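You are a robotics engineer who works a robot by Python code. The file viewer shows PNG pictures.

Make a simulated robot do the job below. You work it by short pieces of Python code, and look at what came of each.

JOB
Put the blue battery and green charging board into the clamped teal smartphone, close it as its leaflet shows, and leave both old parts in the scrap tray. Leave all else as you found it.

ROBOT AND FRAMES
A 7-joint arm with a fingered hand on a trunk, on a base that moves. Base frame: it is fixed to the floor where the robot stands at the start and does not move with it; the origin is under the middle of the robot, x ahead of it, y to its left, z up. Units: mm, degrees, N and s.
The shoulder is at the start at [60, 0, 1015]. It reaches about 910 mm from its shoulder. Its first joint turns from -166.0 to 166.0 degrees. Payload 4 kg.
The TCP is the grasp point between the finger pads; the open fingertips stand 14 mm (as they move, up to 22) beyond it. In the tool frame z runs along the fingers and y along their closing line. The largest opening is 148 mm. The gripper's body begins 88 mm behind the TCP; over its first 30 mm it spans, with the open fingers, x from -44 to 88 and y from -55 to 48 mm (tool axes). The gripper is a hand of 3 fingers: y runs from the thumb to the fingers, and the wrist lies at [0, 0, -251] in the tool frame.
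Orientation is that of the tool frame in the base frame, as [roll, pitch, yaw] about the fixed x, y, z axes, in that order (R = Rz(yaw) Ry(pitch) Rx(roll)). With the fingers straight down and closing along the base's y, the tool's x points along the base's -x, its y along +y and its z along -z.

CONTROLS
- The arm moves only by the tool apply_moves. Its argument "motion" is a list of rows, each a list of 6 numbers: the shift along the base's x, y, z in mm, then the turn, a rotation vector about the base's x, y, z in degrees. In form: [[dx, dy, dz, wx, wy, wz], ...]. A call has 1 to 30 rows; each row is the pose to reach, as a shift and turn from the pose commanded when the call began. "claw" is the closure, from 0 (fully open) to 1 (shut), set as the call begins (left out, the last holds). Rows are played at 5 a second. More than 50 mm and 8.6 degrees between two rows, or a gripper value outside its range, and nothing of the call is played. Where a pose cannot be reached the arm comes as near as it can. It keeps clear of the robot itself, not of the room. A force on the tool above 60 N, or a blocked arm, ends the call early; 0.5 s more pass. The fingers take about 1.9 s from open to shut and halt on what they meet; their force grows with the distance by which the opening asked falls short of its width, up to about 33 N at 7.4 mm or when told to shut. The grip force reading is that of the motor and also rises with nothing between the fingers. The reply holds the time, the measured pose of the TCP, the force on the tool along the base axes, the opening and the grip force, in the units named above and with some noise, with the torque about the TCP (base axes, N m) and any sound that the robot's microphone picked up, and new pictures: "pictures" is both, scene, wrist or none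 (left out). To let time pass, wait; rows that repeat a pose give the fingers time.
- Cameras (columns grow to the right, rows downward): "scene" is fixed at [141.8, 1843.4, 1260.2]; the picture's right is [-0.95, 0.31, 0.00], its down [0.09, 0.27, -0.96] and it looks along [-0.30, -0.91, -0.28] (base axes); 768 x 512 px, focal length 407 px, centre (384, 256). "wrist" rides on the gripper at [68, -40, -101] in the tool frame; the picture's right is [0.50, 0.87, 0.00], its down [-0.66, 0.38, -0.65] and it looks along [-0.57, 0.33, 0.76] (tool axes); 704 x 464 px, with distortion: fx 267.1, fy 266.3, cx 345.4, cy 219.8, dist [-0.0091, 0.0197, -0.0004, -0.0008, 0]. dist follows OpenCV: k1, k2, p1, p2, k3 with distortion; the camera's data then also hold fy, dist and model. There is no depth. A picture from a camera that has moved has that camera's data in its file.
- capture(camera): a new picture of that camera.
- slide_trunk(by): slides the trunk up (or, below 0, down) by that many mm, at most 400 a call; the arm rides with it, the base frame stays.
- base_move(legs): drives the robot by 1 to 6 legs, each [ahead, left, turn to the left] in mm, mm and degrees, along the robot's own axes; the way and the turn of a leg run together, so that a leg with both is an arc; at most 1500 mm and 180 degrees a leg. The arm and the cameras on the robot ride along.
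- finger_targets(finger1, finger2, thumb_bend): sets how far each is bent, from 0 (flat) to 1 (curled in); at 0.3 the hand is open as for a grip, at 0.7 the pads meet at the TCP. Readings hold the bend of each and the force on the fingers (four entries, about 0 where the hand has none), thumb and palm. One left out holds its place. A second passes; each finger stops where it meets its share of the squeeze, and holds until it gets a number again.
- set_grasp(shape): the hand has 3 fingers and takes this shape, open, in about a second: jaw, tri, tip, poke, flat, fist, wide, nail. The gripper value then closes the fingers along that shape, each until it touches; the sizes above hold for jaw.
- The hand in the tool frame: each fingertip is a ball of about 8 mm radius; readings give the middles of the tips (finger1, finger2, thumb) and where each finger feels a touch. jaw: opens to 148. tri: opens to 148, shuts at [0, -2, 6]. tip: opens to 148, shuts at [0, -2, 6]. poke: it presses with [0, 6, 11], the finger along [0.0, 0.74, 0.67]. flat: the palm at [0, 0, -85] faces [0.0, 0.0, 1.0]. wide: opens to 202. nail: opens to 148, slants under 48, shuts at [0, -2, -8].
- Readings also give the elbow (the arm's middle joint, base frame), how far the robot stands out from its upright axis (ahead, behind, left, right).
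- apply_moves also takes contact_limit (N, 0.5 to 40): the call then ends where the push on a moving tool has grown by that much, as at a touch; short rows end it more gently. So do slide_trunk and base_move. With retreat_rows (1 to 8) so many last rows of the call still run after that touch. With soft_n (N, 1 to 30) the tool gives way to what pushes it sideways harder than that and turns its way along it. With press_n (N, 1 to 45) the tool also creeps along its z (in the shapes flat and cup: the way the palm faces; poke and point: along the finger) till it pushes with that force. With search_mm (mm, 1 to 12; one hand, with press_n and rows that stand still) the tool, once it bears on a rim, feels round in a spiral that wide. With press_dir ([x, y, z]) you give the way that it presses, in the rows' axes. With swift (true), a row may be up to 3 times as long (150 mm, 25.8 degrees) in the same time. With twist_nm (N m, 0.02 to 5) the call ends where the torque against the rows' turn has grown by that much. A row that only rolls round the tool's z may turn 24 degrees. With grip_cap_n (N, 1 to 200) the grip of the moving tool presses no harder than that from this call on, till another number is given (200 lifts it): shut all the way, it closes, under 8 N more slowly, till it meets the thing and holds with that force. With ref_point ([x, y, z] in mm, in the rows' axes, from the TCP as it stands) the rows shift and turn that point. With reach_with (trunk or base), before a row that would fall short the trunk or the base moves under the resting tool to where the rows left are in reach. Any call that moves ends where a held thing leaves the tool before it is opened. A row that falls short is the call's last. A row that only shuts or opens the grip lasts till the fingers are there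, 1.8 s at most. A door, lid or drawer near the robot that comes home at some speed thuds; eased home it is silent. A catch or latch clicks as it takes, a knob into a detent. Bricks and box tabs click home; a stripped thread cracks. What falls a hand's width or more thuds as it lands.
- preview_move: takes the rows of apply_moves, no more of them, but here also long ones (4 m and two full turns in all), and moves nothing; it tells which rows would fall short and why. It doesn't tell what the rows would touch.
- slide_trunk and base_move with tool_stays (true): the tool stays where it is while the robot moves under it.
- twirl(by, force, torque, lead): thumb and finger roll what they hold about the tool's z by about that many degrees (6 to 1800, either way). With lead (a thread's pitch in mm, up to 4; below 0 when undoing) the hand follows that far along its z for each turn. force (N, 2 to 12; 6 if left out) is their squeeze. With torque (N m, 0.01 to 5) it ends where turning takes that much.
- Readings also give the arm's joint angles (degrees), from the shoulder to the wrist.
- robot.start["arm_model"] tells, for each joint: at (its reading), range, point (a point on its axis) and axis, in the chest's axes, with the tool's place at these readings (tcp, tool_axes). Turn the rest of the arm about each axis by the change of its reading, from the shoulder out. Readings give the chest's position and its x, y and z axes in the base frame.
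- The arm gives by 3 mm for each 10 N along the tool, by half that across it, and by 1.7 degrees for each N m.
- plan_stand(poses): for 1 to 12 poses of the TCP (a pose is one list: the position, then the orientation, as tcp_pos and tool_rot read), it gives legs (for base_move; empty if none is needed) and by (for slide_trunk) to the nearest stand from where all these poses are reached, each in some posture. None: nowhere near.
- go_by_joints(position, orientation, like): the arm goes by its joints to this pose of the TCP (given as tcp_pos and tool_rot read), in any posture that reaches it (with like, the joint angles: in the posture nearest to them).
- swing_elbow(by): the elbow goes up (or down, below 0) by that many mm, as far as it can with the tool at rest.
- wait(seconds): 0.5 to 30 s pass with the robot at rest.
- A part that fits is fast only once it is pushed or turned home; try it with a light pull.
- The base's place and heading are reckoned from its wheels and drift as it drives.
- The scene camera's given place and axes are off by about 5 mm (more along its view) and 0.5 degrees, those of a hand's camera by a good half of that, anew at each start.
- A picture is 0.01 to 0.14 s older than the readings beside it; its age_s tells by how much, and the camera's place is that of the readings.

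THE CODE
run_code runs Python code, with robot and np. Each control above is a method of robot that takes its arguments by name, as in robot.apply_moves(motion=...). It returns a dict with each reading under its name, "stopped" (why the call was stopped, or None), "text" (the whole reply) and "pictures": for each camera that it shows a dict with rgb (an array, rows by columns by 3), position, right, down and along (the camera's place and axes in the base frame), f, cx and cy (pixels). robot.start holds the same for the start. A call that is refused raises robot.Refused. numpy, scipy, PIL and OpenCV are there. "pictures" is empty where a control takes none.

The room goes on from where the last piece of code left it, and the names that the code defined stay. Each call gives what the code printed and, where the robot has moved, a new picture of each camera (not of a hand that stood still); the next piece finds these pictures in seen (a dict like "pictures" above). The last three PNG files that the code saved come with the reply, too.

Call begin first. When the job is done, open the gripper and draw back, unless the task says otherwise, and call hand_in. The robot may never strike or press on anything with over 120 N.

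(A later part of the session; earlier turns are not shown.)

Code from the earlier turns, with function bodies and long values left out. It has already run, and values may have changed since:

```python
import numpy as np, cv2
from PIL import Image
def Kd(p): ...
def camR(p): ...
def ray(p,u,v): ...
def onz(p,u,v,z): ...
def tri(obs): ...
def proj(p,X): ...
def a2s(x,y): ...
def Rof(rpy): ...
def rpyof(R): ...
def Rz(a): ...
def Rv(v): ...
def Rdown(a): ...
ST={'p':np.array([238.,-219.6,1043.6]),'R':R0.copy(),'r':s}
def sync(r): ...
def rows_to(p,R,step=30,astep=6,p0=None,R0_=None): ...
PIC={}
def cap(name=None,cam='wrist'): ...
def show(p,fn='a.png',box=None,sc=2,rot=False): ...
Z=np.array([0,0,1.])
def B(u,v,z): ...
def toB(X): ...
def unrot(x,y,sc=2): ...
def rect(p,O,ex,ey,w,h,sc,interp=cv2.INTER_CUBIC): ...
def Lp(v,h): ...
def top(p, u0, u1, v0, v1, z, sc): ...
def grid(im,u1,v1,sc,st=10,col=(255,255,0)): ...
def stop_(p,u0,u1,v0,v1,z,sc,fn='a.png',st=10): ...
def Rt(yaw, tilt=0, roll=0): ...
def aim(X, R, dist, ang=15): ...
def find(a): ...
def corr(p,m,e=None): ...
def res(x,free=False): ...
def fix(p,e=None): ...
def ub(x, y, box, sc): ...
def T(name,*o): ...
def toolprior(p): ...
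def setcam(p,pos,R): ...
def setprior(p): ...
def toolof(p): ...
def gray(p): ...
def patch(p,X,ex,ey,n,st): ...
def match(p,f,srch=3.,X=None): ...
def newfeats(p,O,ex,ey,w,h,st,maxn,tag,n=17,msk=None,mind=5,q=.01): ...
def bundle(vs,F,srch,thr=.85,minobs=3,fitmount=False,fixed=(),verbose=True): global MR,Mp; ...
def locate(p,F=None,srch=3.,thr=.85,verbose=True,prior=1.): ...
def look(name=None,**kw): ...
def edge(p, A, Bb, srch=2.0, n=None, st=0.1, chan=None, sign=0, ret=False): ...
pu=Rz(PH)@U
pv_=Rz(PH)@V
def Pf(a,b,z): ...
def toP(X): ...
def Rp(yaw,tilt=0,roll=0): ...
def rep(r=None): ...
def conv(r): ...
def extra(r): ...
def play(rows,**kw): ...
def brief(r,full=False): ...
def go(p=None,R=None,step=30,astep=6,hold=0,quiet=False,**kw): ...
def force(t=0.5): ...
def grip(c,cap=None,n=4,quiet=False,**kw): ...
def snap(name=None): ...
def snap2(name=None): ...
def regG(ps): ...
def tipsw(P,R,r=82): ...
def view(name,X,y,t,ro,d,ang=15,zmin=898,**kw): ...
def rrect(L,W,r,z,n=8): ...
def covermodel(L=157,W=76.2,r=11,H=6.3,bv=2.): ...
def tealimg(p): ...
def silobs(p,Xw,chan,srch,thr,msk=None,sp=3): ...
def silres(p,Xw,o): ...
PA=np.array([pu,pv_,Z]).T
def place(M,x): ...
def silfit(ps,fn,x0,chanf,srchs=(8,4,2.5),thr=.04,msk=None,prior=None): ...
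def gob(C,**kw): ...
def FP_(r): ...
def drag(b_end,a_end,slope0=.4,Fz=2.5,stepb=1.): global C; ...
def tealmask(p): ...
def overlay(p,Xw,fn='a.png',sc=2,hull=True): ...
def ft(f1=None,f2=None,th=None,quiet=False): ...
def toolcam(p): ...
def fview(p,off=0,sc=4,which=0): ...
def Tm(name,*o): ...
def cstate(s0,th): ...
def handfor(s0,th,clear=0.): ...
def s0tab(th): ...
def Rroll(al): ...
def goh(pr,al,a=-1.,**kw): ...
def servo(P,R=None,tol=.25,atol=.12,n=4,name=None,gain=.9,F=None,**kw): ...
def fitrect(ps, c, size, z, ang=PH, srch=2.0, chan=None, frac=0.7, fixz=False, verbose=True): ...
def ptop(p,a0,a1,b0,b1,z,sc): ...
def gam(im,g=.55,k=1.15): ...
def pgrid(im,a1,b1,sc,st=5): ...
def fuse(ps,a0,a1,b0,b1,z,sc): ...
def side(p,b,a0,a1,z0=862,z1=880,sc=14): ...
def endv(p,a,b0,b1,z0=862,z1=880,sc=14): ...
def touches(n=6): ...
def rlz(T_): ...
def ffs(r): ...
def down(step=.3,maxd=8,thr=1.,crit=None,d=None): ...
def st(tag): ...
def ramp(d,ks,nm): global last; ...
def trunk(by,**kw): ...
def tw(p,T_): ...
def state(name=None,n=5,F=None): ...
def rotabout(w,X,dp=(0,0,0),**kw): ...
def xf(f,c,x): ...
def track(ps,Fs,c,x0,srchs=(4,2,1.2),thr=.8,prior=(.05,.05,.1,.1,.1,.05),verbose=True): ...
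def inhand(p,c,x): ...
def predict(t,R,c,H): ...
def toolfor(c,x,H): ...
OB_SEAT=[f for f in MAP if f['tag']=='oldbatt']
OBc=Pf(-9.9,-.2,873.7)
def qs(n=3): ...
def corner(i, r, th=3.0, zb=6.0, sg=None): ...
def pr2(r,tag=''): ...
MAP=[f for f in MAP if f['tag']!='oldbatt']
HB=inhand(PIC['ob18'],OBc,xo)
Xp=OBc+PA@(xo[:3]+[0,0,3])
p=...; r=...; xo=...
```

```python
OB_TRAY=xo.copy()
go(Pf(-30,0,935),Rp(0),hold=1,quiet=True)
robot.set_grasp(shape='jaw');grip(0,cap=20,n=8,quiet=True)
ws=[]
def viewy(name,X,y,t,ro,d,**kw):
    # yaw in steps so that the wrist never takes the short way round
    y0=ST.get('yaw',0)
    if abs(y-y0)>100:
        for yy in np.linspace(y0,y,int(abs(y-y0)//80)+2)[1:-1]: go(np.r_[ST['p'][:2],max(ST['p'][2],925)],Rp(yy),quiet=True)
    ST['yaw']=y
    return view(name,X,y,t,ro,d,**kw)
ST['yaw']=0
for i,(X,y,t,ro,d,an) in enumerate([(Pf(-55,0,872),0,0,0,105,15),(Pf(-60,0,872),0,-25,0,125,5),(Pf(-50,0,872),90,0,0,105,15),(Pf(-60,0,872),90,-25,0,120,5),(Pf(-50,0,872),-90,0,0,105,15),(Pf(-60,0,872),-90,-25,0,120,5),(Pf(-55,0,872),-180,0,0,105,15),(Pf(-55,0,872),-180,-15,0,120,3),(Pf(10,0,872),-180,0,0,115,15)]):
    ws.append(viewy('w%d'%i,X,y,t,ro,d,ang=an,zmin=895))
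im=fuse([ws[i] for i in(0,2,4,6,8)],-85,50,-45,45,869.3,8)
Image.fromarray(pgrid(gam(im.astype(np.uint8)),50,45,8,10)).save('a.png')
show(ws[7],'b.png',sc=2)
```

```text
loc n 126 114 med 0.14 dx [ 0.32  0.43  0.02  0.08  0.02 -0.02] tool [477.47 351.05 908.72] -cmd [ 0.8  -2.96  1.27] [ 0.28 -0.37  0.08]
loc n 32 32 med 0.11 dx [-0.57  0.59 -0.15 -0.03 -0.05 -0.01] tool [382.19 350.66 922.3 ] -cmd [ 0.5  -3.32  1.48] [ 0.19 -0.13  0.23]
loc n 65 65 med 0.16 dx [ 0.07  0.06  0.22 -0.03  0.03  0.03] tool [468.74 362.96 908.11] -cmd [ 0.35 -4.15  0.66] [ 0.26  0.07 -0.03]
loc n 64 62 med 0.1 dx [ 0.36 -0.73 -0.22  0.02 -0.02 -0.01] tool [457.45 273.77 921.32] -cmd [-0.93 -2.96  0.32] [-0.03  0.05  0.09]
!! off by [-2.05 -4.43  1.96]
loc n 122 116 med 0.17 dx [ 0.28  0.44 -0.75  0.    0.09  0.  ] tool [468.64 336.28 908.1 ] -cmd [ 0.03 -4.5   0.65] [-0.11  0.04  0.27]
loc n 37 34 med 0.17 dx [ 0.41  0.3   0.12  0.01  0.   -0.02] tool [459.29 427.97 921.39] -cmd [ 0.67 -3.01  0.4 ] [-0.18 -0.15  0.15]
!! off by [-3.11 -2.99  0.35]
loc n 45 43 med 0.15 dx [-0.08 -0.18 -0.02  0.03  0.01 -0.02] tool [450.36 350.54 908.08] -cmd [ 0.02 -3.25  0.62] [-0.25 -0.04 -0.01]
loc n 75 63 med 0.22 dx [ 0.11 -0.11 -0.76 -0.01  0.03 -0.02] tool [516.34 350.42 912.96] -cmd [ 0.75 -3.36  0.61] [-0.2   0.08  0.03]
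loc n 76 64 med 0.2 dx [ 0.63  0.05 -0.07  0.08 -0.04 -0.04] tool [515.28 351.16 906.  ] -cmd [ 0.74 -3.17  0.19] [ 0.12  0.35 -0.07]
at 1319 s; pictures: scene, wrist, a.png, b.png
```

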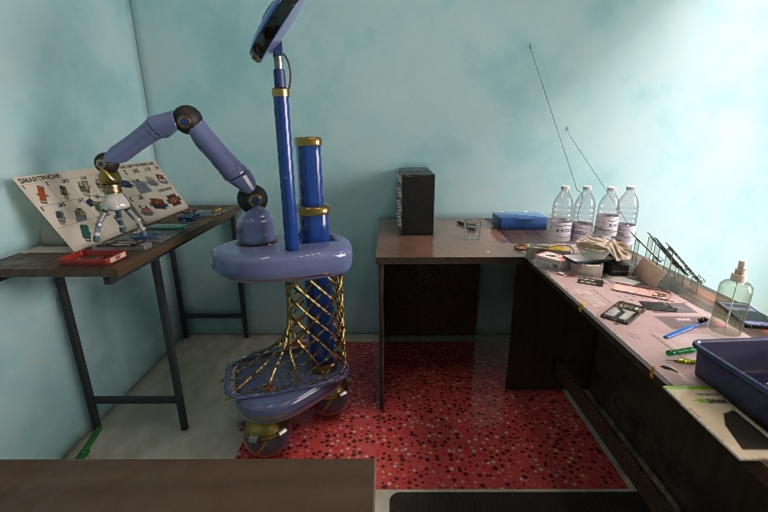

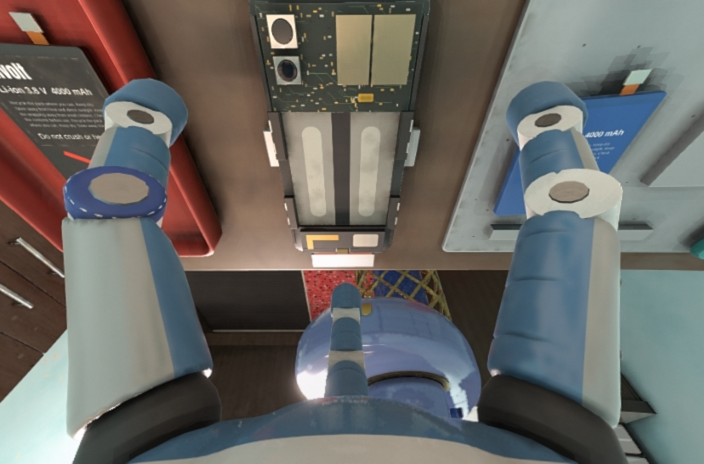

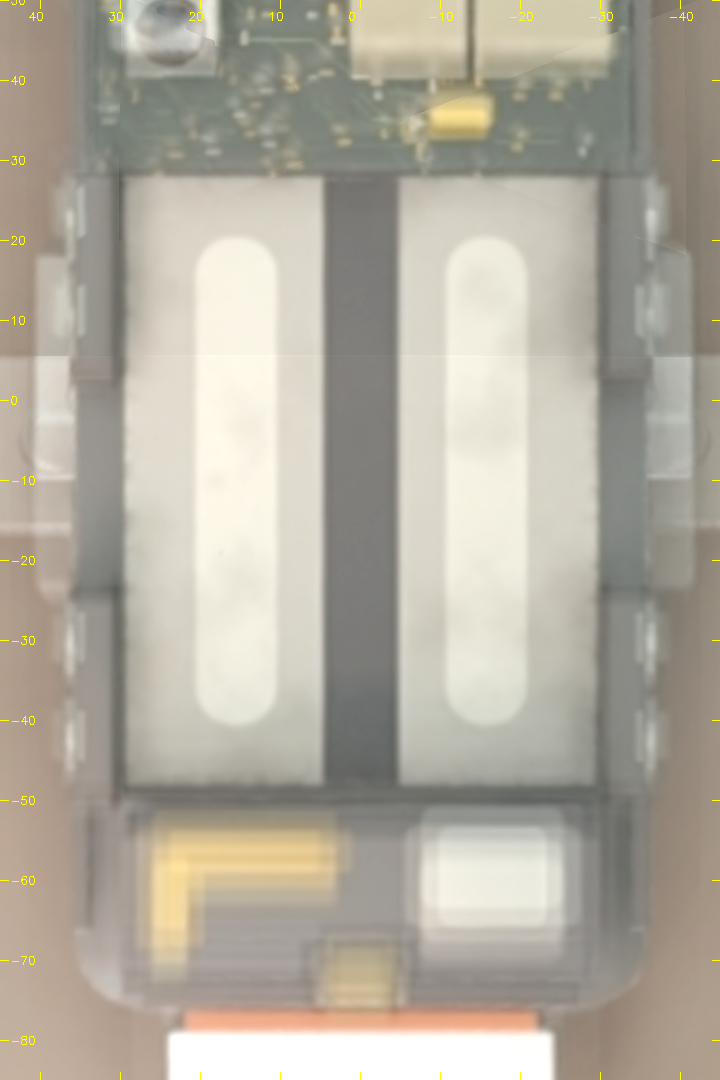

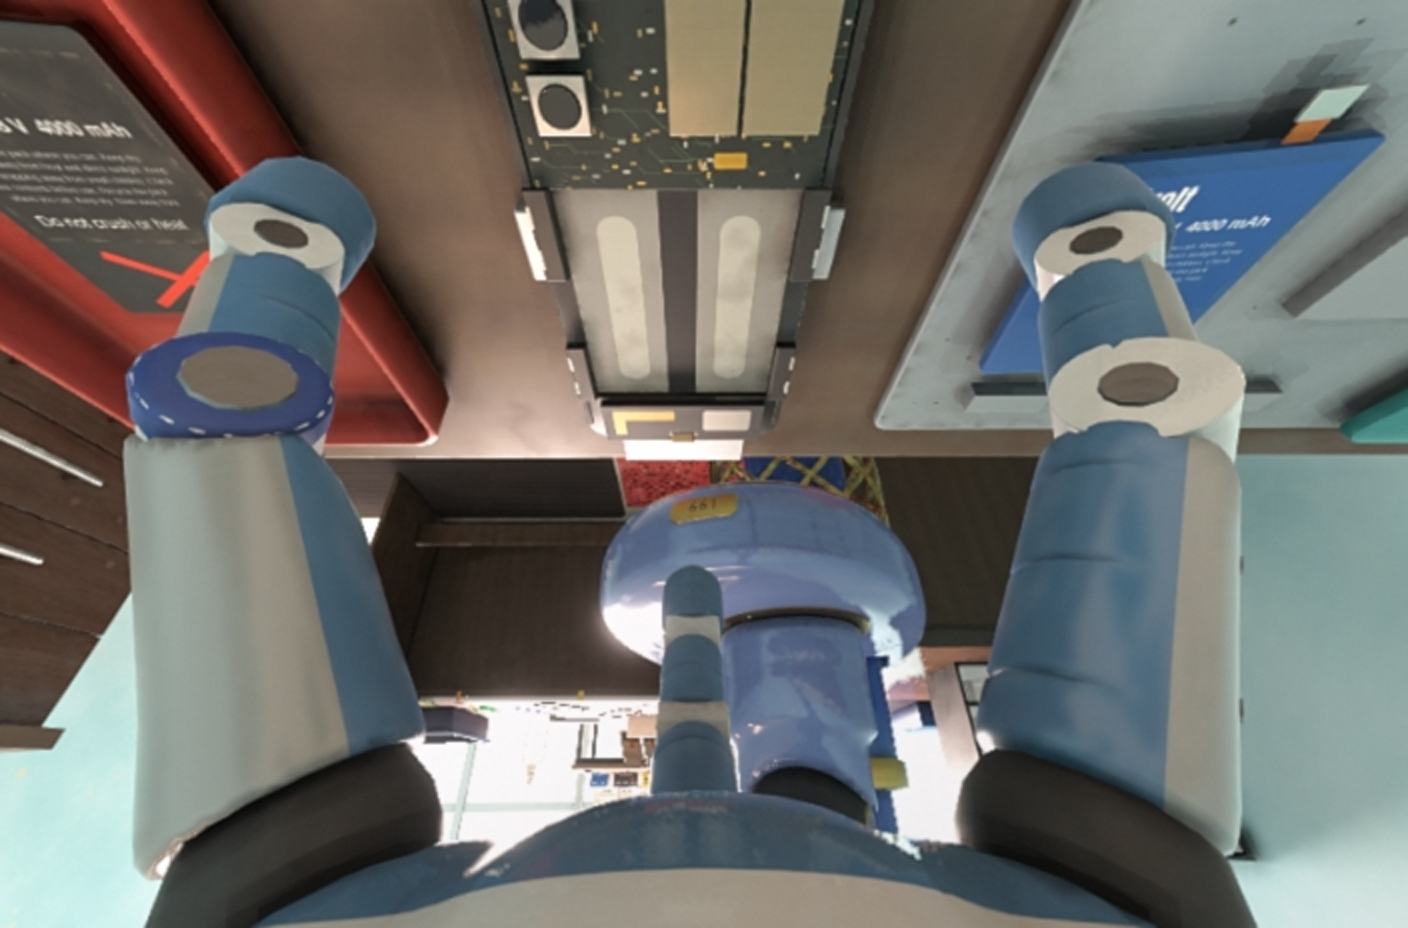

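```python
off=np.mean([p['t']-p['cp'] for p in ws],0);print(off@PA);ST['p']=ST['p']+off
for p in ws: p['cp']=p['cp']+off
def crop(p,X,w=110,h=70,sc=4,rot=False):
    u,v=proj(p,X)[0];u=int(np.clip(u,w,704-w));v=int(np.clip(v,h,464-h))
    im=cv2.resize(p['rgb'][v-h:v+h,u-w:u+w],None,fx=sc,fy=sc,interpolation=cv2.INTER_CUBIC)
    im=gam(im,.6,1.15)
    return im[::-1,::-1] if rot else im
X=Pf(-61,0,872)
ims=[crop(ws[i],X,rot=True,w=100,h=62) for i in(0,1,2,3,4,5,6,7)]
Image.fromarray(np.vstack([np.hstack(ims[0:2]),np.hstack(ims[6:8])])).save('a.png')
ims=[crop(ws[i],X,rot=True,w=90,h=80) for i in(2,3,4,5)]
Image.fromarray(np.vstack([np.hstack(ims[0:2]),np.hstack(ims[2:4])])).save('b.png')
im=fuse([ws[i] for i in(0,2,4,6)],-82,-42,-40,40,873.7,14)
Image.fromarray(pgrid(gam(im.astype(np.uint8)),-42,40,14,5)).save('c.png')
print(np.array([toP(f['X']) for f in MAP if f['tag']=='spk']))
```

```text
[ 0.3  -3.41  0.69]
[[-53.9  -23.82 873.69]
 [-53.89  -8.6  873.68]
 [-64.34  -8.3  873.68]
 [-64.33 -23.82 873.67]
 [-67.03  21.53 873.75]
 [-59.57  20.04 873.72]
 [-58.07   3.63 873.68]
 [-67.83   4.55 873.24]
 [-54.49  24.22 873.71]
 [-69.02  -3.54 873.16]]
at 1319 s; pictures: a.png, b.png, c.png
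```

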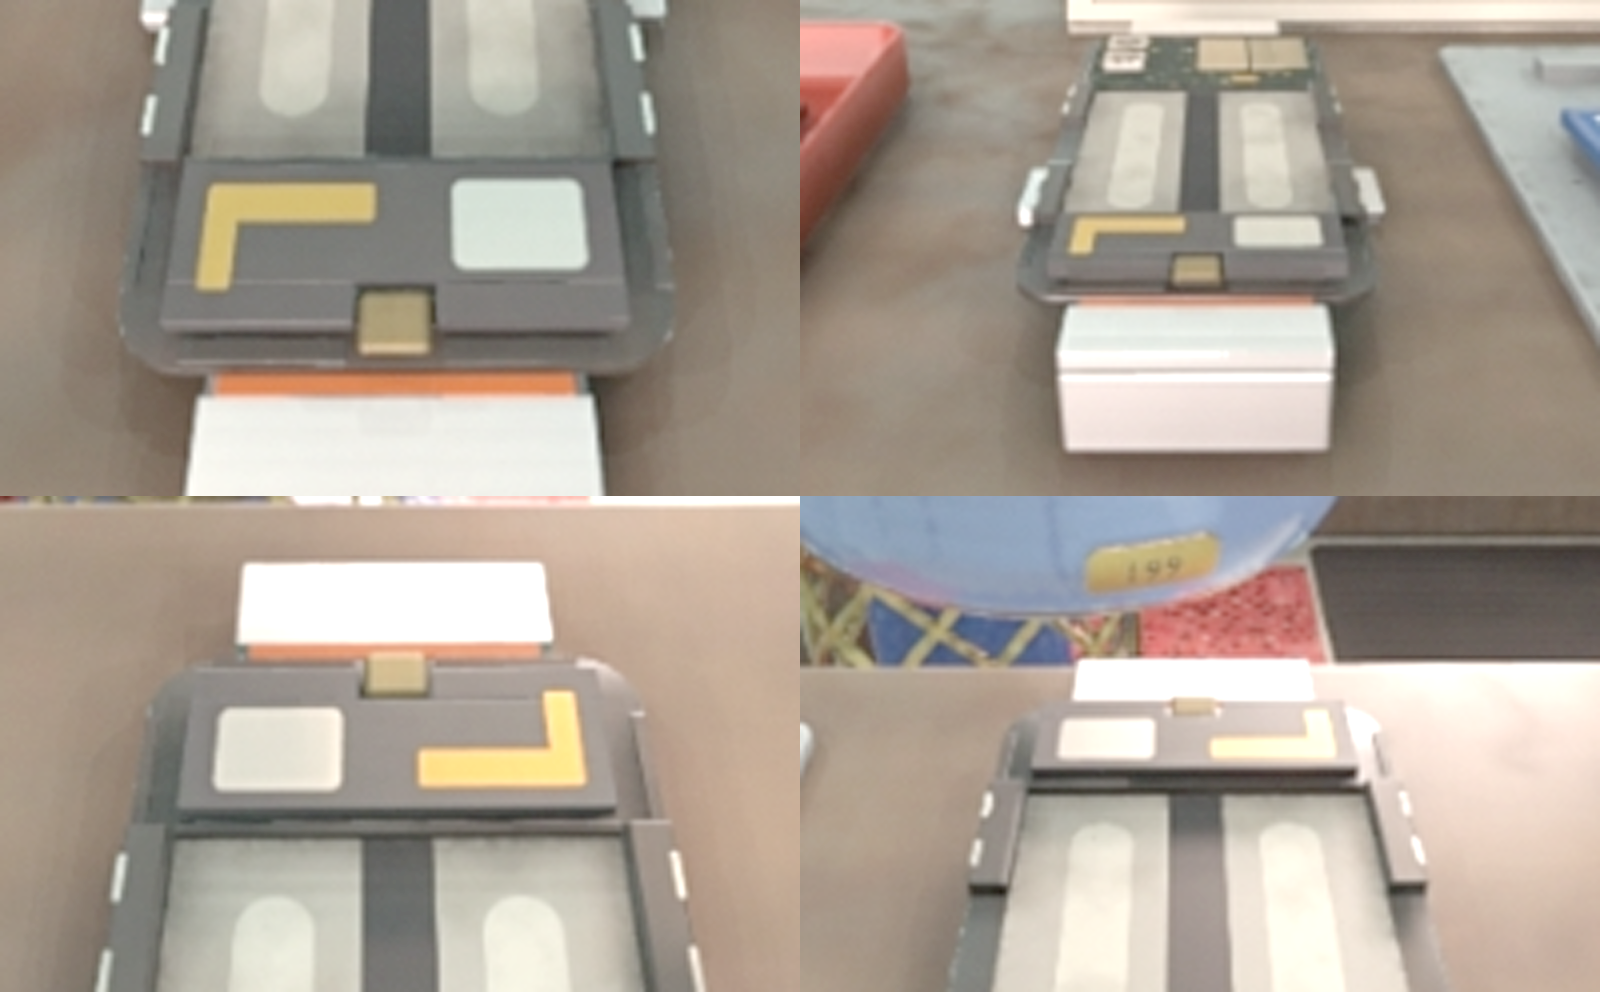

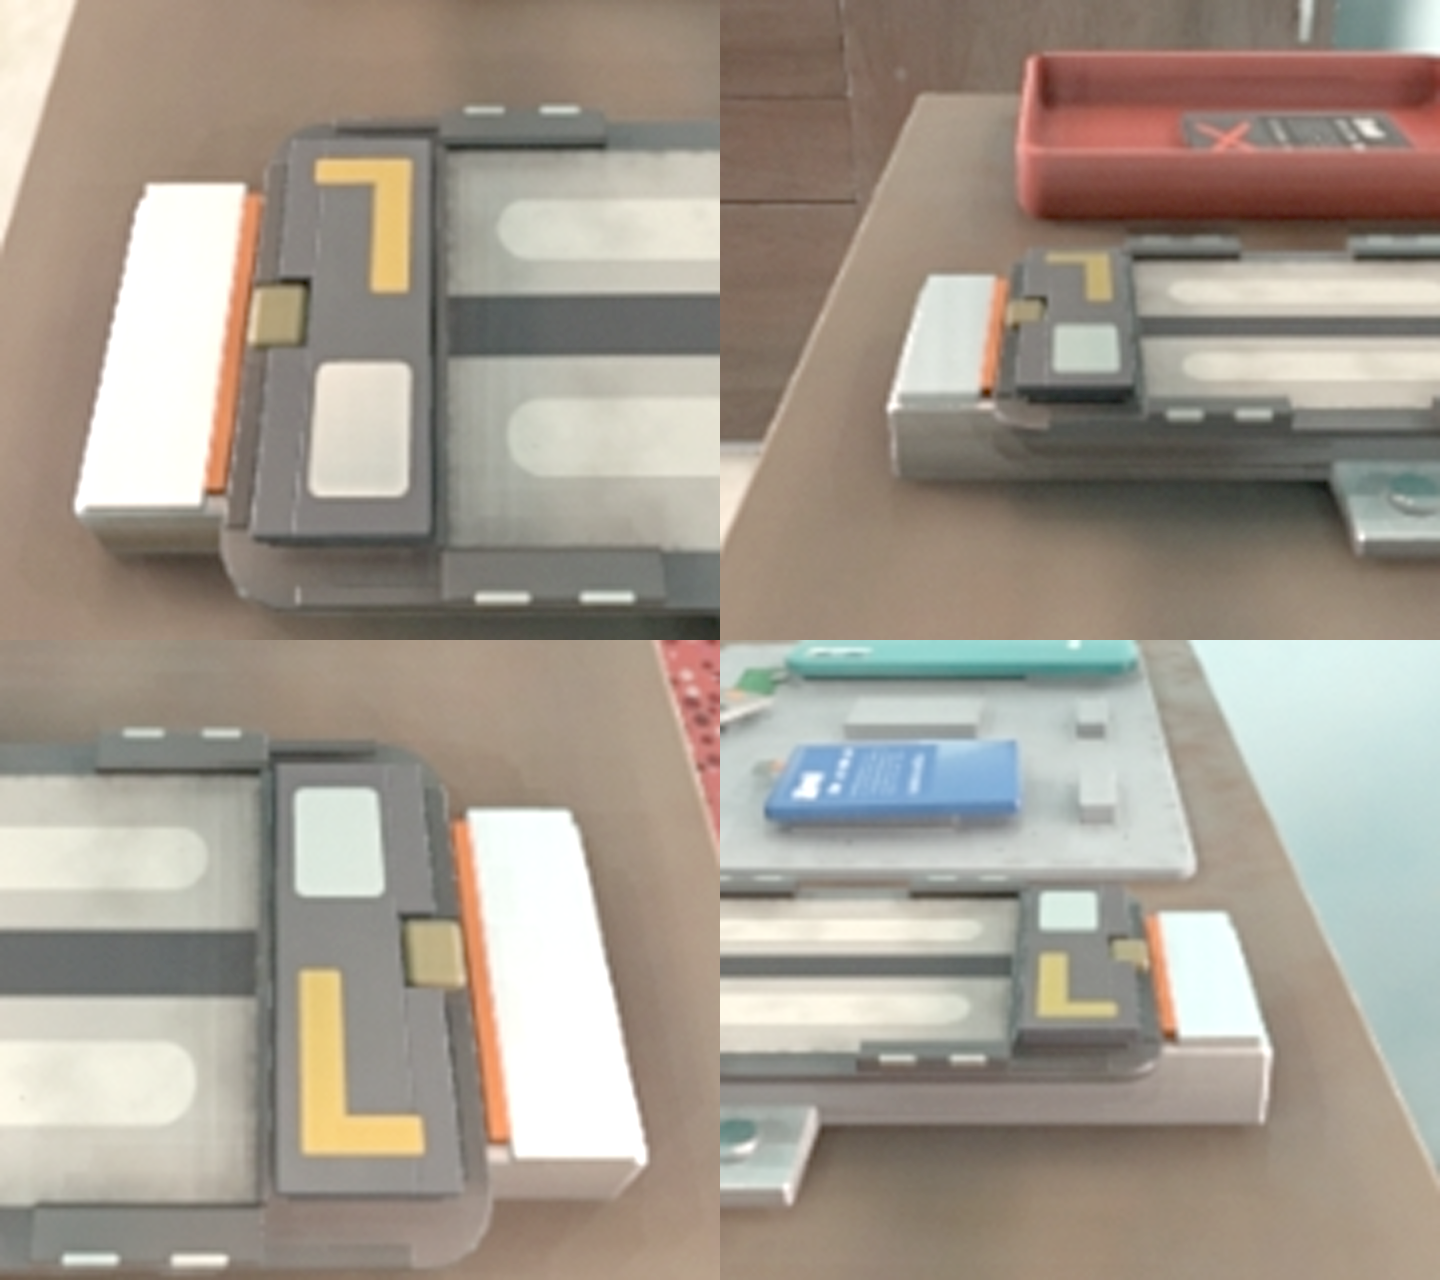

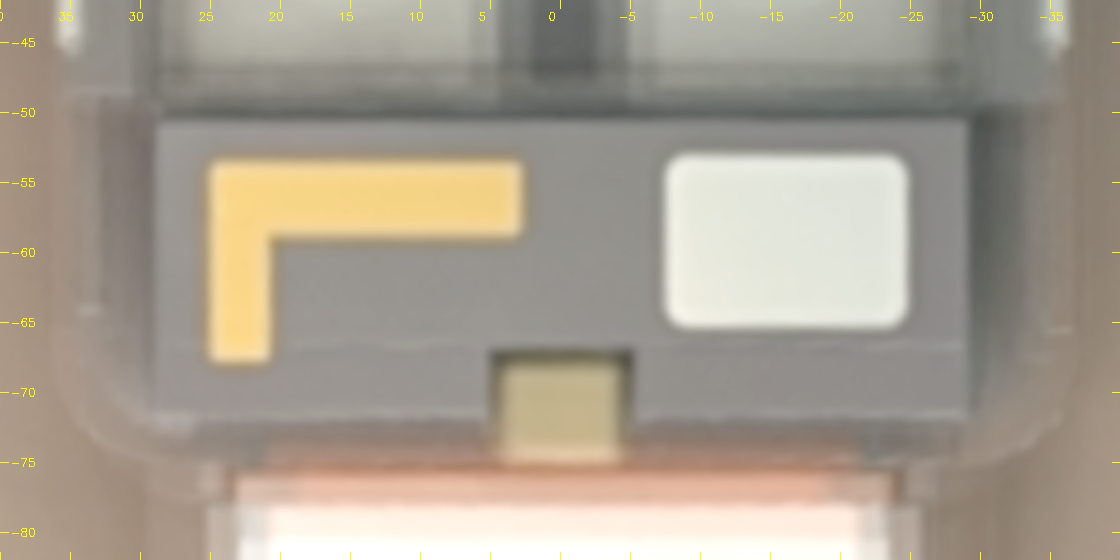

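```python
SPc=Pf(-61.15,-.15,873.7)
xs_=fitrect([ws[i] for i in(0,2,4,6)],toB(SPc)[:2],(21.3,58.2),873.7,srch=1.,frac=.8);print(toP(B(xs_[0],xs_[1],xs_[5])))
Fs=newfeats(ws[0],Pf(-48,32,873.7),-pv_,-pu,64,26,.33,30,'spk',mind=2.5,q=.003)
Fs=[f for f in Fs if -69<toP(f['X'])[0]<-51.5 and abs(toP(f['X'])[1])<27]
vs_=[ws[i] for i in(0,2,4,6,1,3,5)]
Fs=bundle(vs_,Fs,1.2,thr=.8,fixed=vs_)
print(np.array([toP(f['X']) for f in Fs]))
SP_SEAT=[f for f in Fs if abs(toP(f['X'])[2]-873.7)<.2]+[f for f in MAP if f['tag']=='spk' and toP(f['X'])[2]>873.5]
MAP=[f for f in MAP if f['tag']!='spk']
Fb=[]
for q in (ws[0],ws[8]):
    Fb+=newfeats(q,Pf(32,40,869.3),-pv_,-pu,80,84,.5,30,'bay',mind=4,q=.003)
vs_=[ws[i] for i in(0,2,4,6,8,7,3,5,1)]
Fb=bundle(vs_,Fb,1.5,thr=.85,fixed=vs_)
print(np.array([toP(f['X']) for f in Fb]).round(1).tolist())
ims=[endv(ws[7],-48.3,-40,40,sc=12),endv(ws[7],-50.5,-40,40,sc=12),endv(ws[1],-71.8,-40,40,sc=12),endv(ws[1],-75,-40,40,sc=12)]
Image.fromarray(np.vstack(ims)).save('a.png')
```

```text
rect [457.18 353.71  21.29  58.01   0.45 873.53] n 16 med 0.02
[-61.32  -0.13 873.53]
feats 11 10 10 obs 70 med px 0.077 mount [ 66.44 -39.63 -98.99] [-40.93   0.06  59.69] [10 10 10 10 10 10 10]
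[[-54.1   -8.43 873.68]
 [-64.34  -8.43 873.7 ]
 [-64.35 -23.94 873.72]
 [-54.12 -23.94 873.71]
 [-66.99  21.59 873.72]
 [-59.4   19.94 873.72]
 [-54.44   3.45 873.69]
 [-54.45  24.23 873.73]
 [-66.98  24.23 873.71]
 [-58.06   3.45 873.68]]
feats 60 13 7 obs 75 med px 0.23 mount [ 66.44 -39.63 -98.99] [-40.93   0.06  59.69] [10 10 10  6 12 11  8  8  0]
[[26.5, 5.7, 869.4], [26.6, -6.3, 869.4], [-46.9, 6.2, 869.4], [-46.9, -6.2, 869.5], [26.7, 5.7, 869.3], [-22.8, -30.8, 871.2], [-46.8, -6.3, 869.2]]
at 1319 s; pictures: a.png
```

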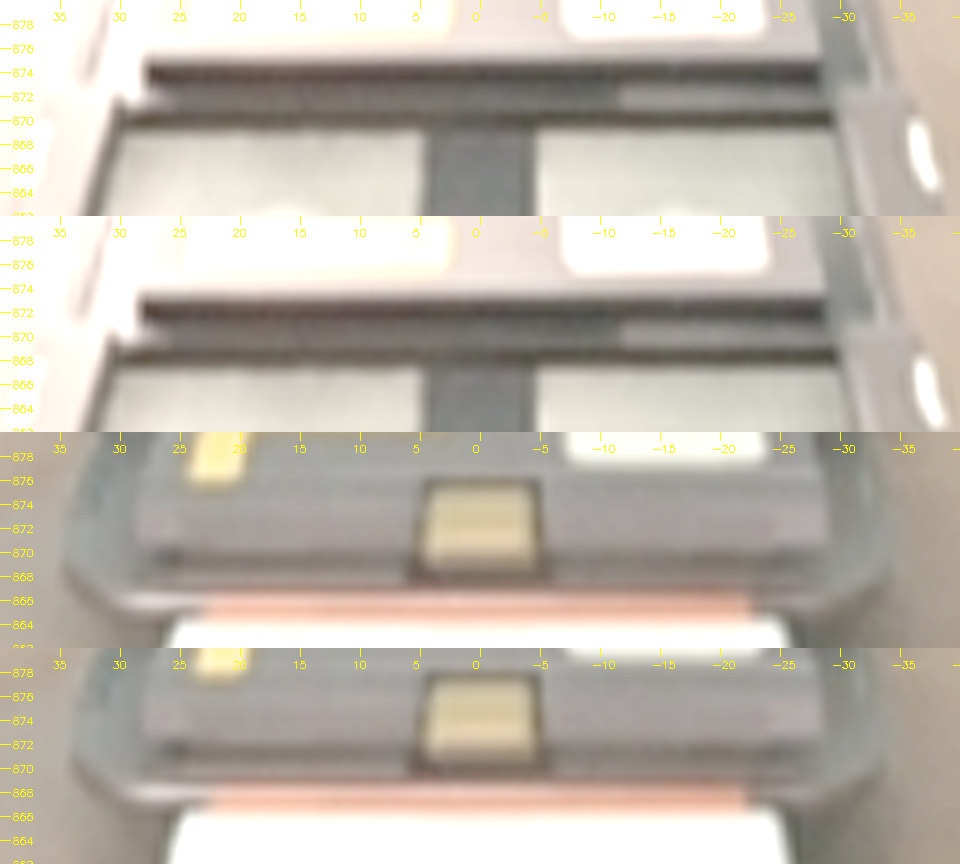

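```python
MAP+=[f for f in Fb if toP(f['X'])[2]<870]
go(ST['p']+Z*20,quiet=True)
for y in(-120,-60,0): go(Pf(-67,0,925),Rp(y),quiet=True)
ST['yaw']=0
robot.set_grasp(shape='nail');grip(.75,cap=20,n=8,quiet=True)
R=Rp(0);T0=Pf(-67,-.15,872.6)
go(T0+Z*12,R,hold=2)
servo(T0+Z*5,R,tol=.4)
p=state('sp0');xp=track(p,SP_SEAT,SPc,[0]*6)
```

```text
t 1332.6 P [-67.89  -0.54 884.5 ] F [-0.05, -0.23, -0.84] gap 36.9 gf 0.1
servo 4 err [ 0.68  0.1  -0.22] [-0.32  0.17 -0.36] nin 57
tool [-67.66  -0.23 877.8 ] rot [ 0.19 -0.35  0.26] nin 54 F(f1,f2,th | a,b,z) [ 0.06  0.    0.02 -0.03  0.09 -0.19] gap 36.9
   f1 tip rlz [26.69 -0.17 -7.4 ] tipP [-81.32  22.67 884.58] touchP [nan nan nan]
   f2 tip rlz [26.28  0.28 -7.4 ] tipP [-41.4   -0.39 884.57] touchP [nan nan nan]
   th tip rlz [26.1  0.2 -8.3] tipP [-80.77 -22.86 885.23] touchP [nan nan nan]
track d(a,b,z,rx,ry,rz) [ 0.07  0.09 -0.05 -0.29  0.32 -0.13] n 13 med 0.04
at 1341 s; pictures: scene, wrist
```

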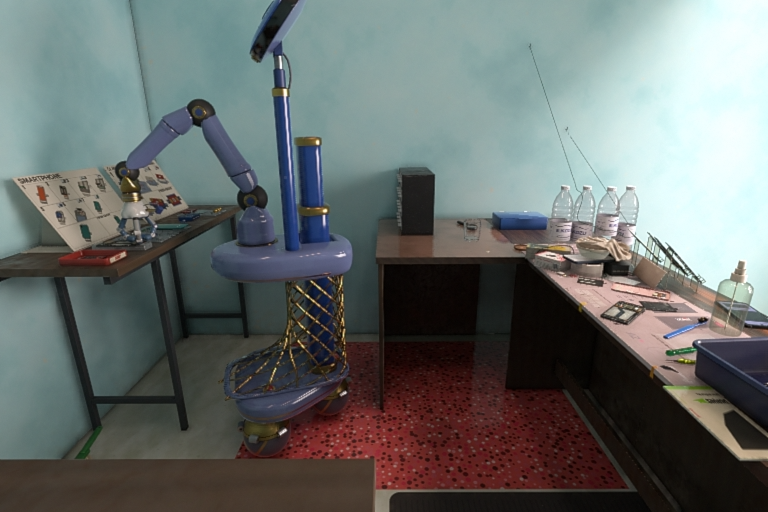

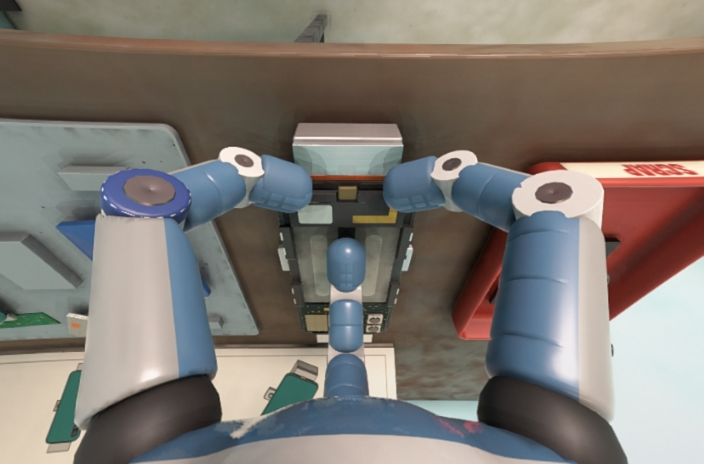

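```python
def zto(z,tol=.35,n=5,F=None):
    # bring the camera-derived tool height to z with as few events as needed
    for i in range(n+1):
        p=look(verbose=False,F=F);e=z-p['t'][2]
        if abs(e)<tol or i==n: break
        r=go(ST['p']+Z*e*(1 if abs(e)>1 else .9),step=3,hold=2,quiet=True)
        if r['stopped']: break
    print('zto',i,toP(p['t']),ffs(ST['r']));return p
zto(872.7)
r=grip(1,cap=4,n=14)
p=state('sp1');xp=track(p,SP_SEAT,SPc,[0]*6)
```

```text
zto 1 [-67.43  -0.05 872.79] [0. 0. 0.]
HEARD pop
 F [-3.83, 0.91, 0.89] T [0.04, -0.01, -0.1] gap 21.3 gf 3.7 ff [0.1, 5.2, 0.1, 0.1, 10.1, 0.1] tips [[13.7, 7.6, -10.1], [-21.1, 11.9, -8.2], [0.0, -15.7, -6.3]] {'touch': [None, [-16.2, 9.1, -1.0], [-5.1, -10.7, 0.4]], 'heard': 'pop'}
tool [-68.94  -0.45 873.12] rot [ 0.15 -0.19 -0.05] nin 54 F(f1,f2,th | a,b,z) [ 0.04  5.1  10.08 -5.09 -0.02  0.79] gap 21.3
   f1 tip rlz [ 15.66  -0.27 -10.1 ] tipP [-77.01  12.92 882.58] touchP [nan nan nan]
   f2 tip rlz [24.22  0.24 -8.2 ] tipP [-44.71  -0.72 880.62] touchP [-49.48  -1.54 873.37]
   th tip rlz [15.7  0.  -6.3] tipP [-76.78 -14.09 878.65] touchP [-70.11 -12.63 872.42]
track d(a,b,z,rx,ry,rz) [ 1.09  0.29  0.5  -1.13  3.42 -0.7 ] n 14 med 0.07
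at 1349 s; pictures: scene, wrist
```

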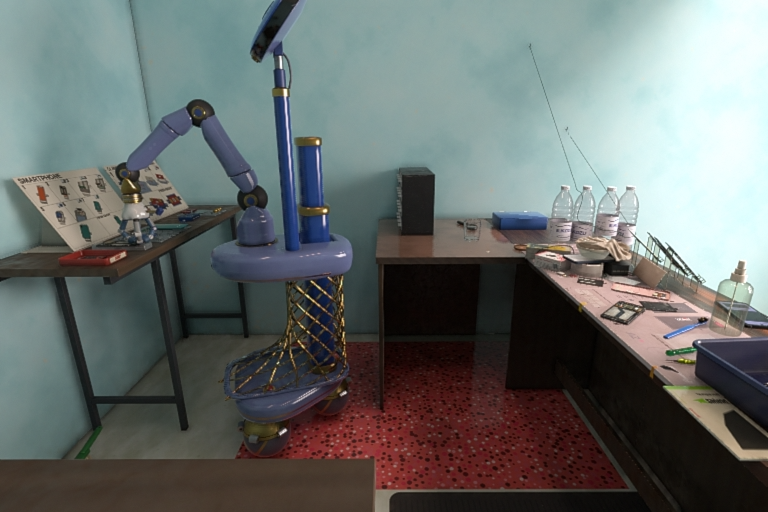

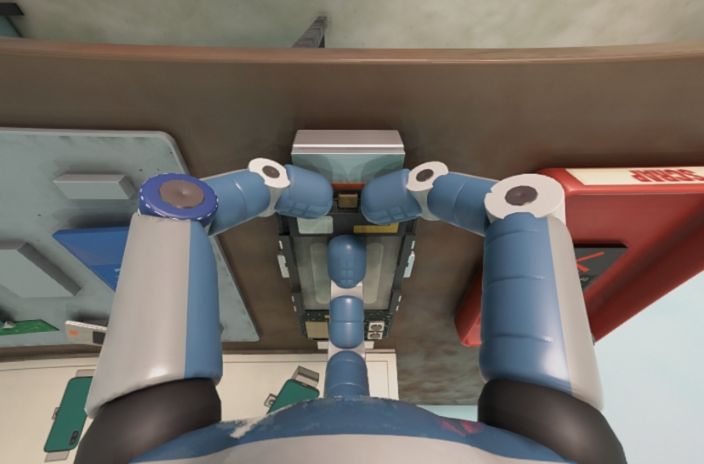

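```python
r=grip(.79,n=10)
p=state('sp2');xp=track(p,SP_SEAT,SPc,xp)
```

```text
F [-0.33, 0.08, 0.16] T [-0.01, -0.01, 0.02] gap 31.4 gf 0.0 ff [0.1, 0.0, 0.1, 0.0, 0.0, 0.0] tips [[19.9, 11.8, -8.4], [-21.1, 11.9, -8.2], [-0.8, -22.6, -8.5]] {}
tool [-68.8   -0.39 872.88] rot [ 0.13 -0.18 -0.04] nin 51 F(f1,f2,th | a,b,z) [ 0.02  0.04  0.02  0.03  0.16 -0.01] gap 31.4
   f1 tip rlz [23.13  0.27 -8.4 ] tipP [-80.16  19.73 880.67] touchP [nan nan nan]
   f2 tip rlz [24.22  0.24 -8.2 ] tipP [-44.58  -0.65 880.38] touchP [nan nan nan]
   th tip rlz [22.6 -0.8 -8.5] tipP [-79.39 -20.41 880.59] touchP [nan nan nan]
track d(a,b,z,rx,ry,rz) [ 0.87  0.36 -0.18 -0.37  0.28 -0.22] n 15 med 0.07
at 1356 s; pictures: scene, wrist
```

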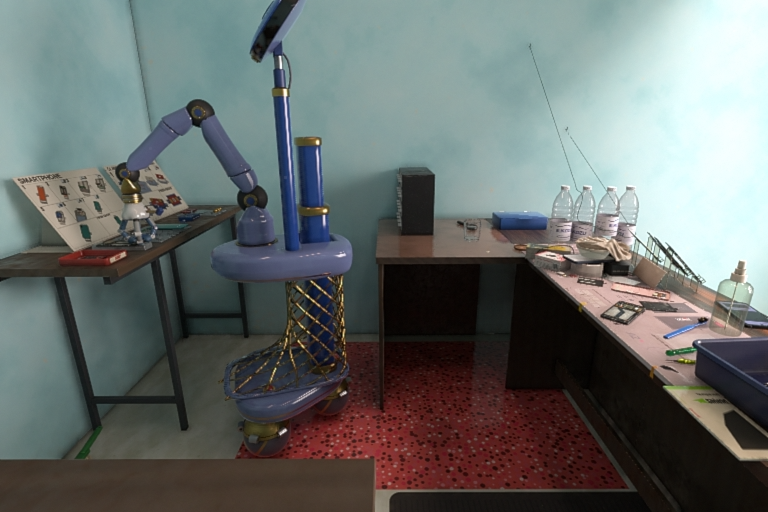

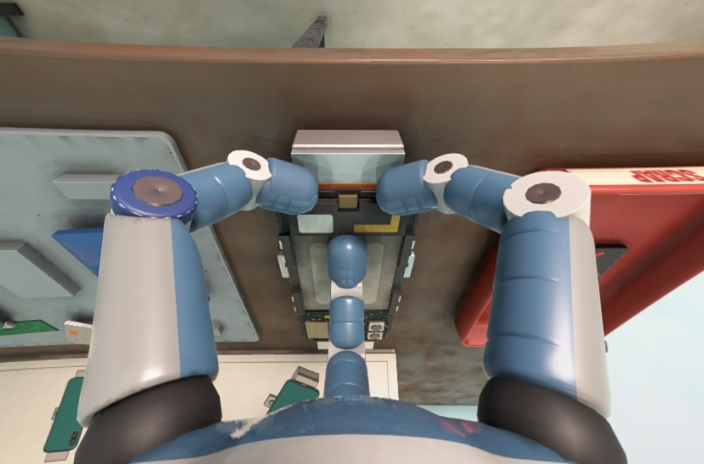

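```python
go(ST['p']+Z*4,hold=1,quiet=True);grip(.775,n=4,quiet=True)
R=Rp(8);T0=Pf(-66.2,-.5,872.0)
servo(T0+Z*4,R,tol=.4,n=3)
r=down(.5,6,.8)
p=state('sp3');xp=track(p,SP_SEAT,SPc,xp)
```

```text
servo 3 err [-0.12  0.11 -0.13] [-0.25 -0.07 -0.29] nin 50
tool [-65.89  -0.29 873.89] rot [ 0.32 -0.01  0.22] nin 50 F(f1,f2,th | a,b,z) [0.02 0.   1.76 0.06 0.2  1.86] gap 33.0
   f1 tip rlz [24.36 -0.21 -8.4 ] tipP [-81.14  18.67 881.67] touchP [nan nan nan]
   f2 tip rlz [24.22  0.24 -8.2 ] tipP [-41.88   2.93 881.38] touchP [nan nan nan]
   th tip rlz [24.18  0.04 -8.12] tipP [-74.87 -22.77 881.24] touchP [-69.36 -19.88 874.33]
track d(a,b,z,rx,ry,rz) [ 0.62  0.43 -0.07 -0.47 -0.62 -0.47] n 13 med 0.05
at 1369 s; pictures: scene, wrist
```

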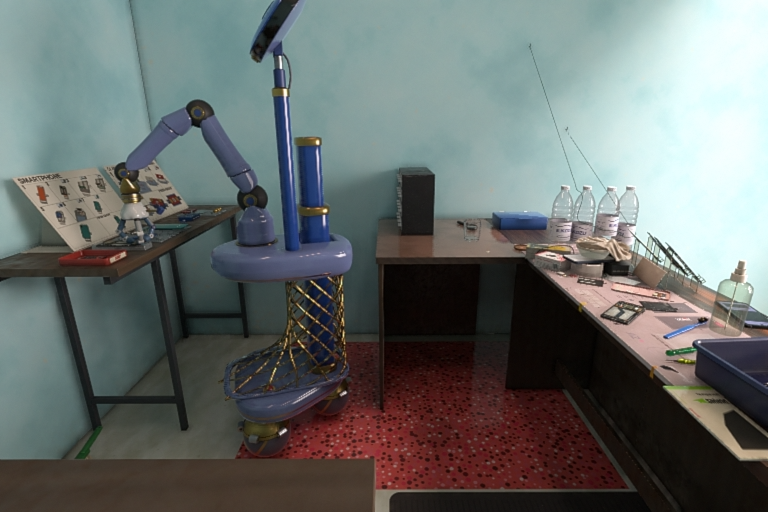

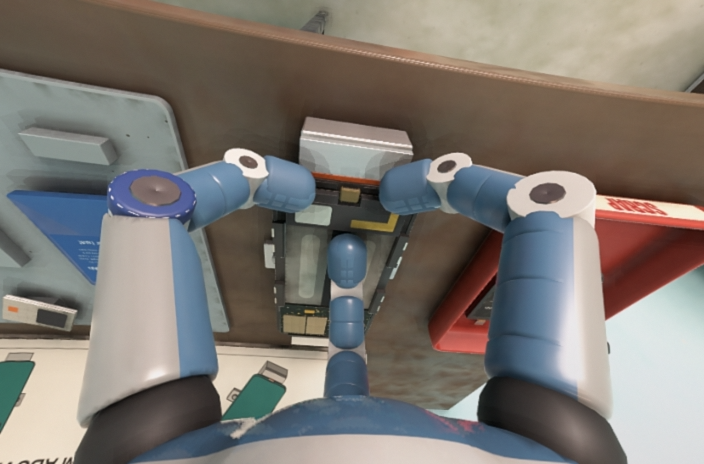

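```python
go(ST['p']+Z*4,hold=1,quiet=True);grip(.765,n=4,quiet=True)
R=Rp(0,-2);T0=Pf(-66.6,0,872.0)
servo(T0+Z*4,R,tol=.4,n=3)
r=down(.5,7,.8)
p=state('sp3');xp=track(p,SP_SEAT,SPc,xp)
```

```text
servo 3 err [-0.08 -0.08 -0.4 ] [ 0.29  0.02 -0.15] nin 54
tool [-67.34   0.18 871.1 ] rot [ 0.07 -0.23  0.23] nin 50 F(f1,f2,th | a,b,z) [ 2.96  0.02  0.06 -0.22 -0.4   3.04] gap 34.8
   f1 tip rlz [25.93  0.5  -8.5 ] tipP [-80.21  22.88 878.37] touchP [-75.56  18.89 870.4 ]
   f2 tip rlz [25.58  0.1  -8.4 ] tipP [-42.07   0.18 879.68] touchP [nan nan nan]
   th tip rlz [25.7 -0.1 -7.9] tipP [-80.31 -22.13 877.93] touchP [nan nan nan]
track d(a,b,z,rx,ry,rz) [ 0.56  0.27 -0.08 -0.07 -0.19 -0.05] n 15 med 0.05
at 1386 s; pictures: scene, wrist
```

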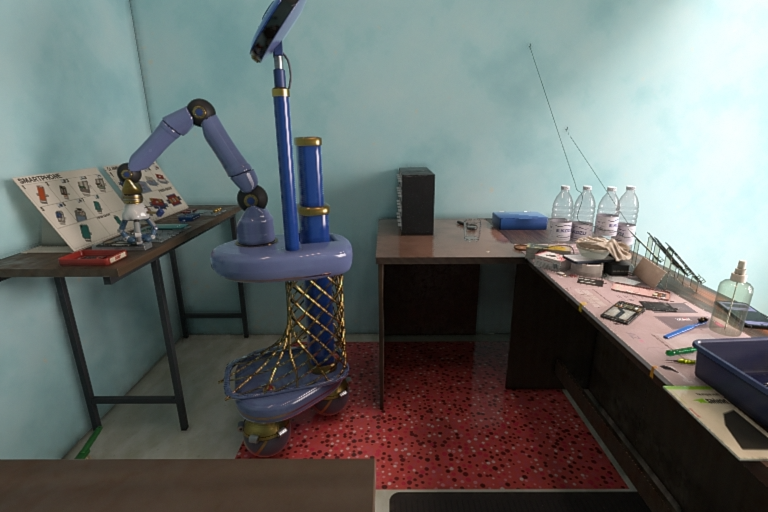

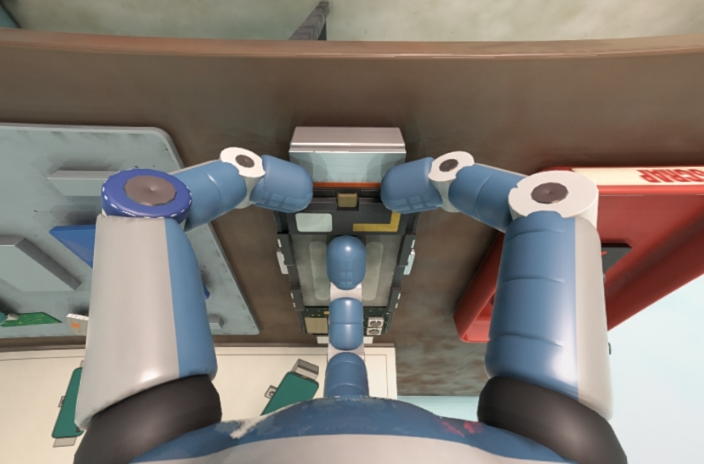

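```python
go(ST['p']+Z*1.6+pu*.6,Rp(0,-.7)@Rp(0,-2).T@ST['R'],hold=2,quiet=True)
zto(871.9,tol=.3)
r=grip(1,cap=2.5,n=14)
p=state('sp4');xp=track(p,SP_SEAT,SPc,xp)
```

```text
zto 4 [-66.37  -0.62 871.9 ] [0.  0.1 0. ]
 F [-0.29, 0.24, 0.77] T [-0.01, -0.03, 0.0] gap 26.5 gf 2.2 ff [1.7, 2.8, 0.1, 0.1, 1.4, 0.1] tips [[17.7, 7.4, -9.1], [-19.5, 12.6, -7.0], [-0.5, -21.3, -7.5]] {'touch': [[9.6, 9.3, -0.9], [-14.8, 14.1, 0.1], [-4.6, -16.6, -0.9]]}
tool [-66.81  -0.44 871.99] rot [ 0.13 -0.    0.14] nin 45 F(f1,f2,th | a,b,z) [ 1.7   2.86  1.4  -0.45  0.15  0.95] gap 26.5
   f1 tip rlz [19.03 -2.44 -9.1 ] tipP [-78.53  14.83 880.25] touchP [-70.65  13.11 872.08]
   f2 tip rlz [23.19 -1.16 -7.  ] tipP [-43.68   0.77 878.47] touchP [-47.54   4.94 871.49]
   th tip rlz [21.3 -0.5 -7.5] tipP [-77.07 -19.12 878.75] touchP [-70.32 -16.93 872.34]
track d(a,b,z,rx,ry,rz) [ 1.44  0.37  0.02 -0.07  1.51 -0.03] n 13 med 0.05
at 1398 s; pictures: scene, wrist
```

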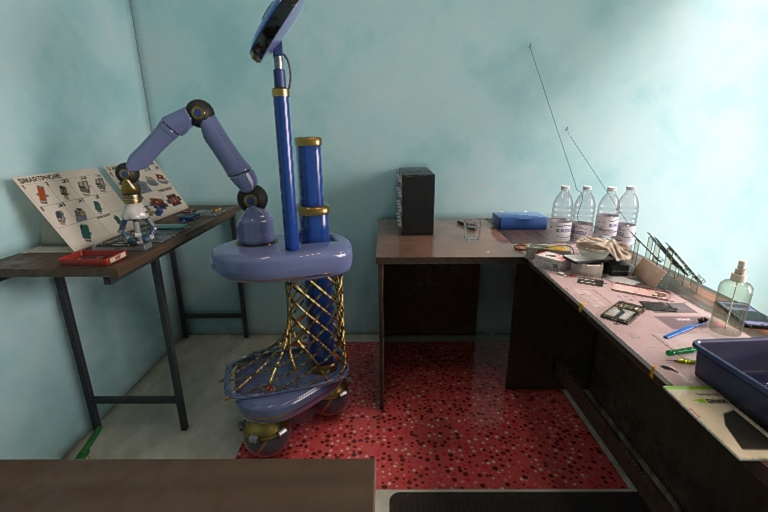

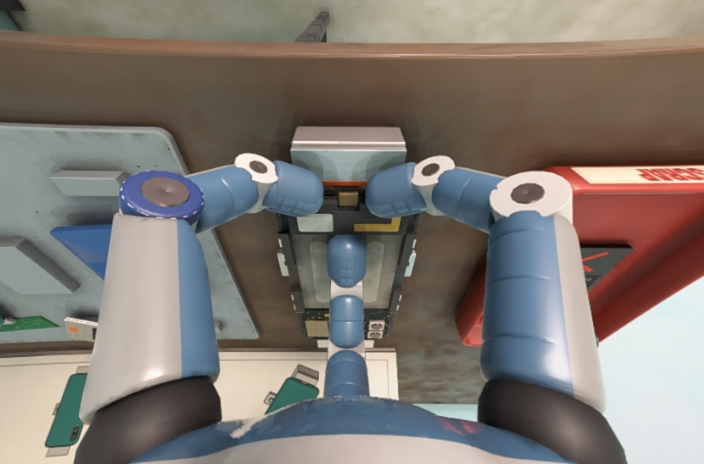

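```python
r=go(ST['p']+Z*1.,step=.5,hold=8,quiet=True)
p=state('sp5');xp=track(p,SP_SEAT,SPc,xp)
r=go(ST['p']+Z*1.,step=.5,hold=8,quiet=True)
p=state('sp6');xp=track(p,SP_SEAT,SPc,xp)
```

```text
tool [-67.12  -0.38 872.99] rot [0.14 0.03 0.17] nin 54 F(f1,f2,th | a,b,z) [ 1.34  2.58  1.68 -0.9  -0.11  0.29] gap 25.7
   f1 tip rlz [19.03 -2.44 -9.1 ] tipP [-78.84  14.88 881.26] touchP [-70.81  13.39 873.18]
   f2 tip rlz [21.27  0.16 -8.4 ] tipP [-45.92  -0.48 880.84] touchP [-49.85  -0.01 873.61]
   th tip rlz [21.3 -0.5 -7.5] tipP [-77.37 -19.07 879.76] touchP [-70.44 -16.08 873.54]
track d(a,b,z,rx,ry,rz) [ 1.32  0.38  0.65  0.08  4.71 -0.16] n 13 med 0.06
tool [-67.    -0.28 873.69] rot [0.13 0.04 0.17] nin 54 F(f1,f2,th | a,b,z) [ 1.24  2.48  1.22 -0.23 -0.03  0.1 ] gap 25.7
   f1 tip rlz [19.03 -2.44 -9.1 ] tipP [-78.72  14.98 881.97] touchP [-70.56  13.44 874.03]
   f2 tip rlz [21.27  0.16 -8.4 ] tipP [-45.79  -0.39 881.55] touchP [-49.64  -0.03 873.18]
   th tip rlz [21.3 -0.5 -7.5] tipP [-77.25 -18.98 880.47] touchP [-70.25 -15.74 874.11]
track d(a,b,z,rx,ry,rz) [ 1.48  0.45  1.29  0.19  5.34 -0.29] n 13 med 0.06
at 1409 s; pictures: scene, wrist
```

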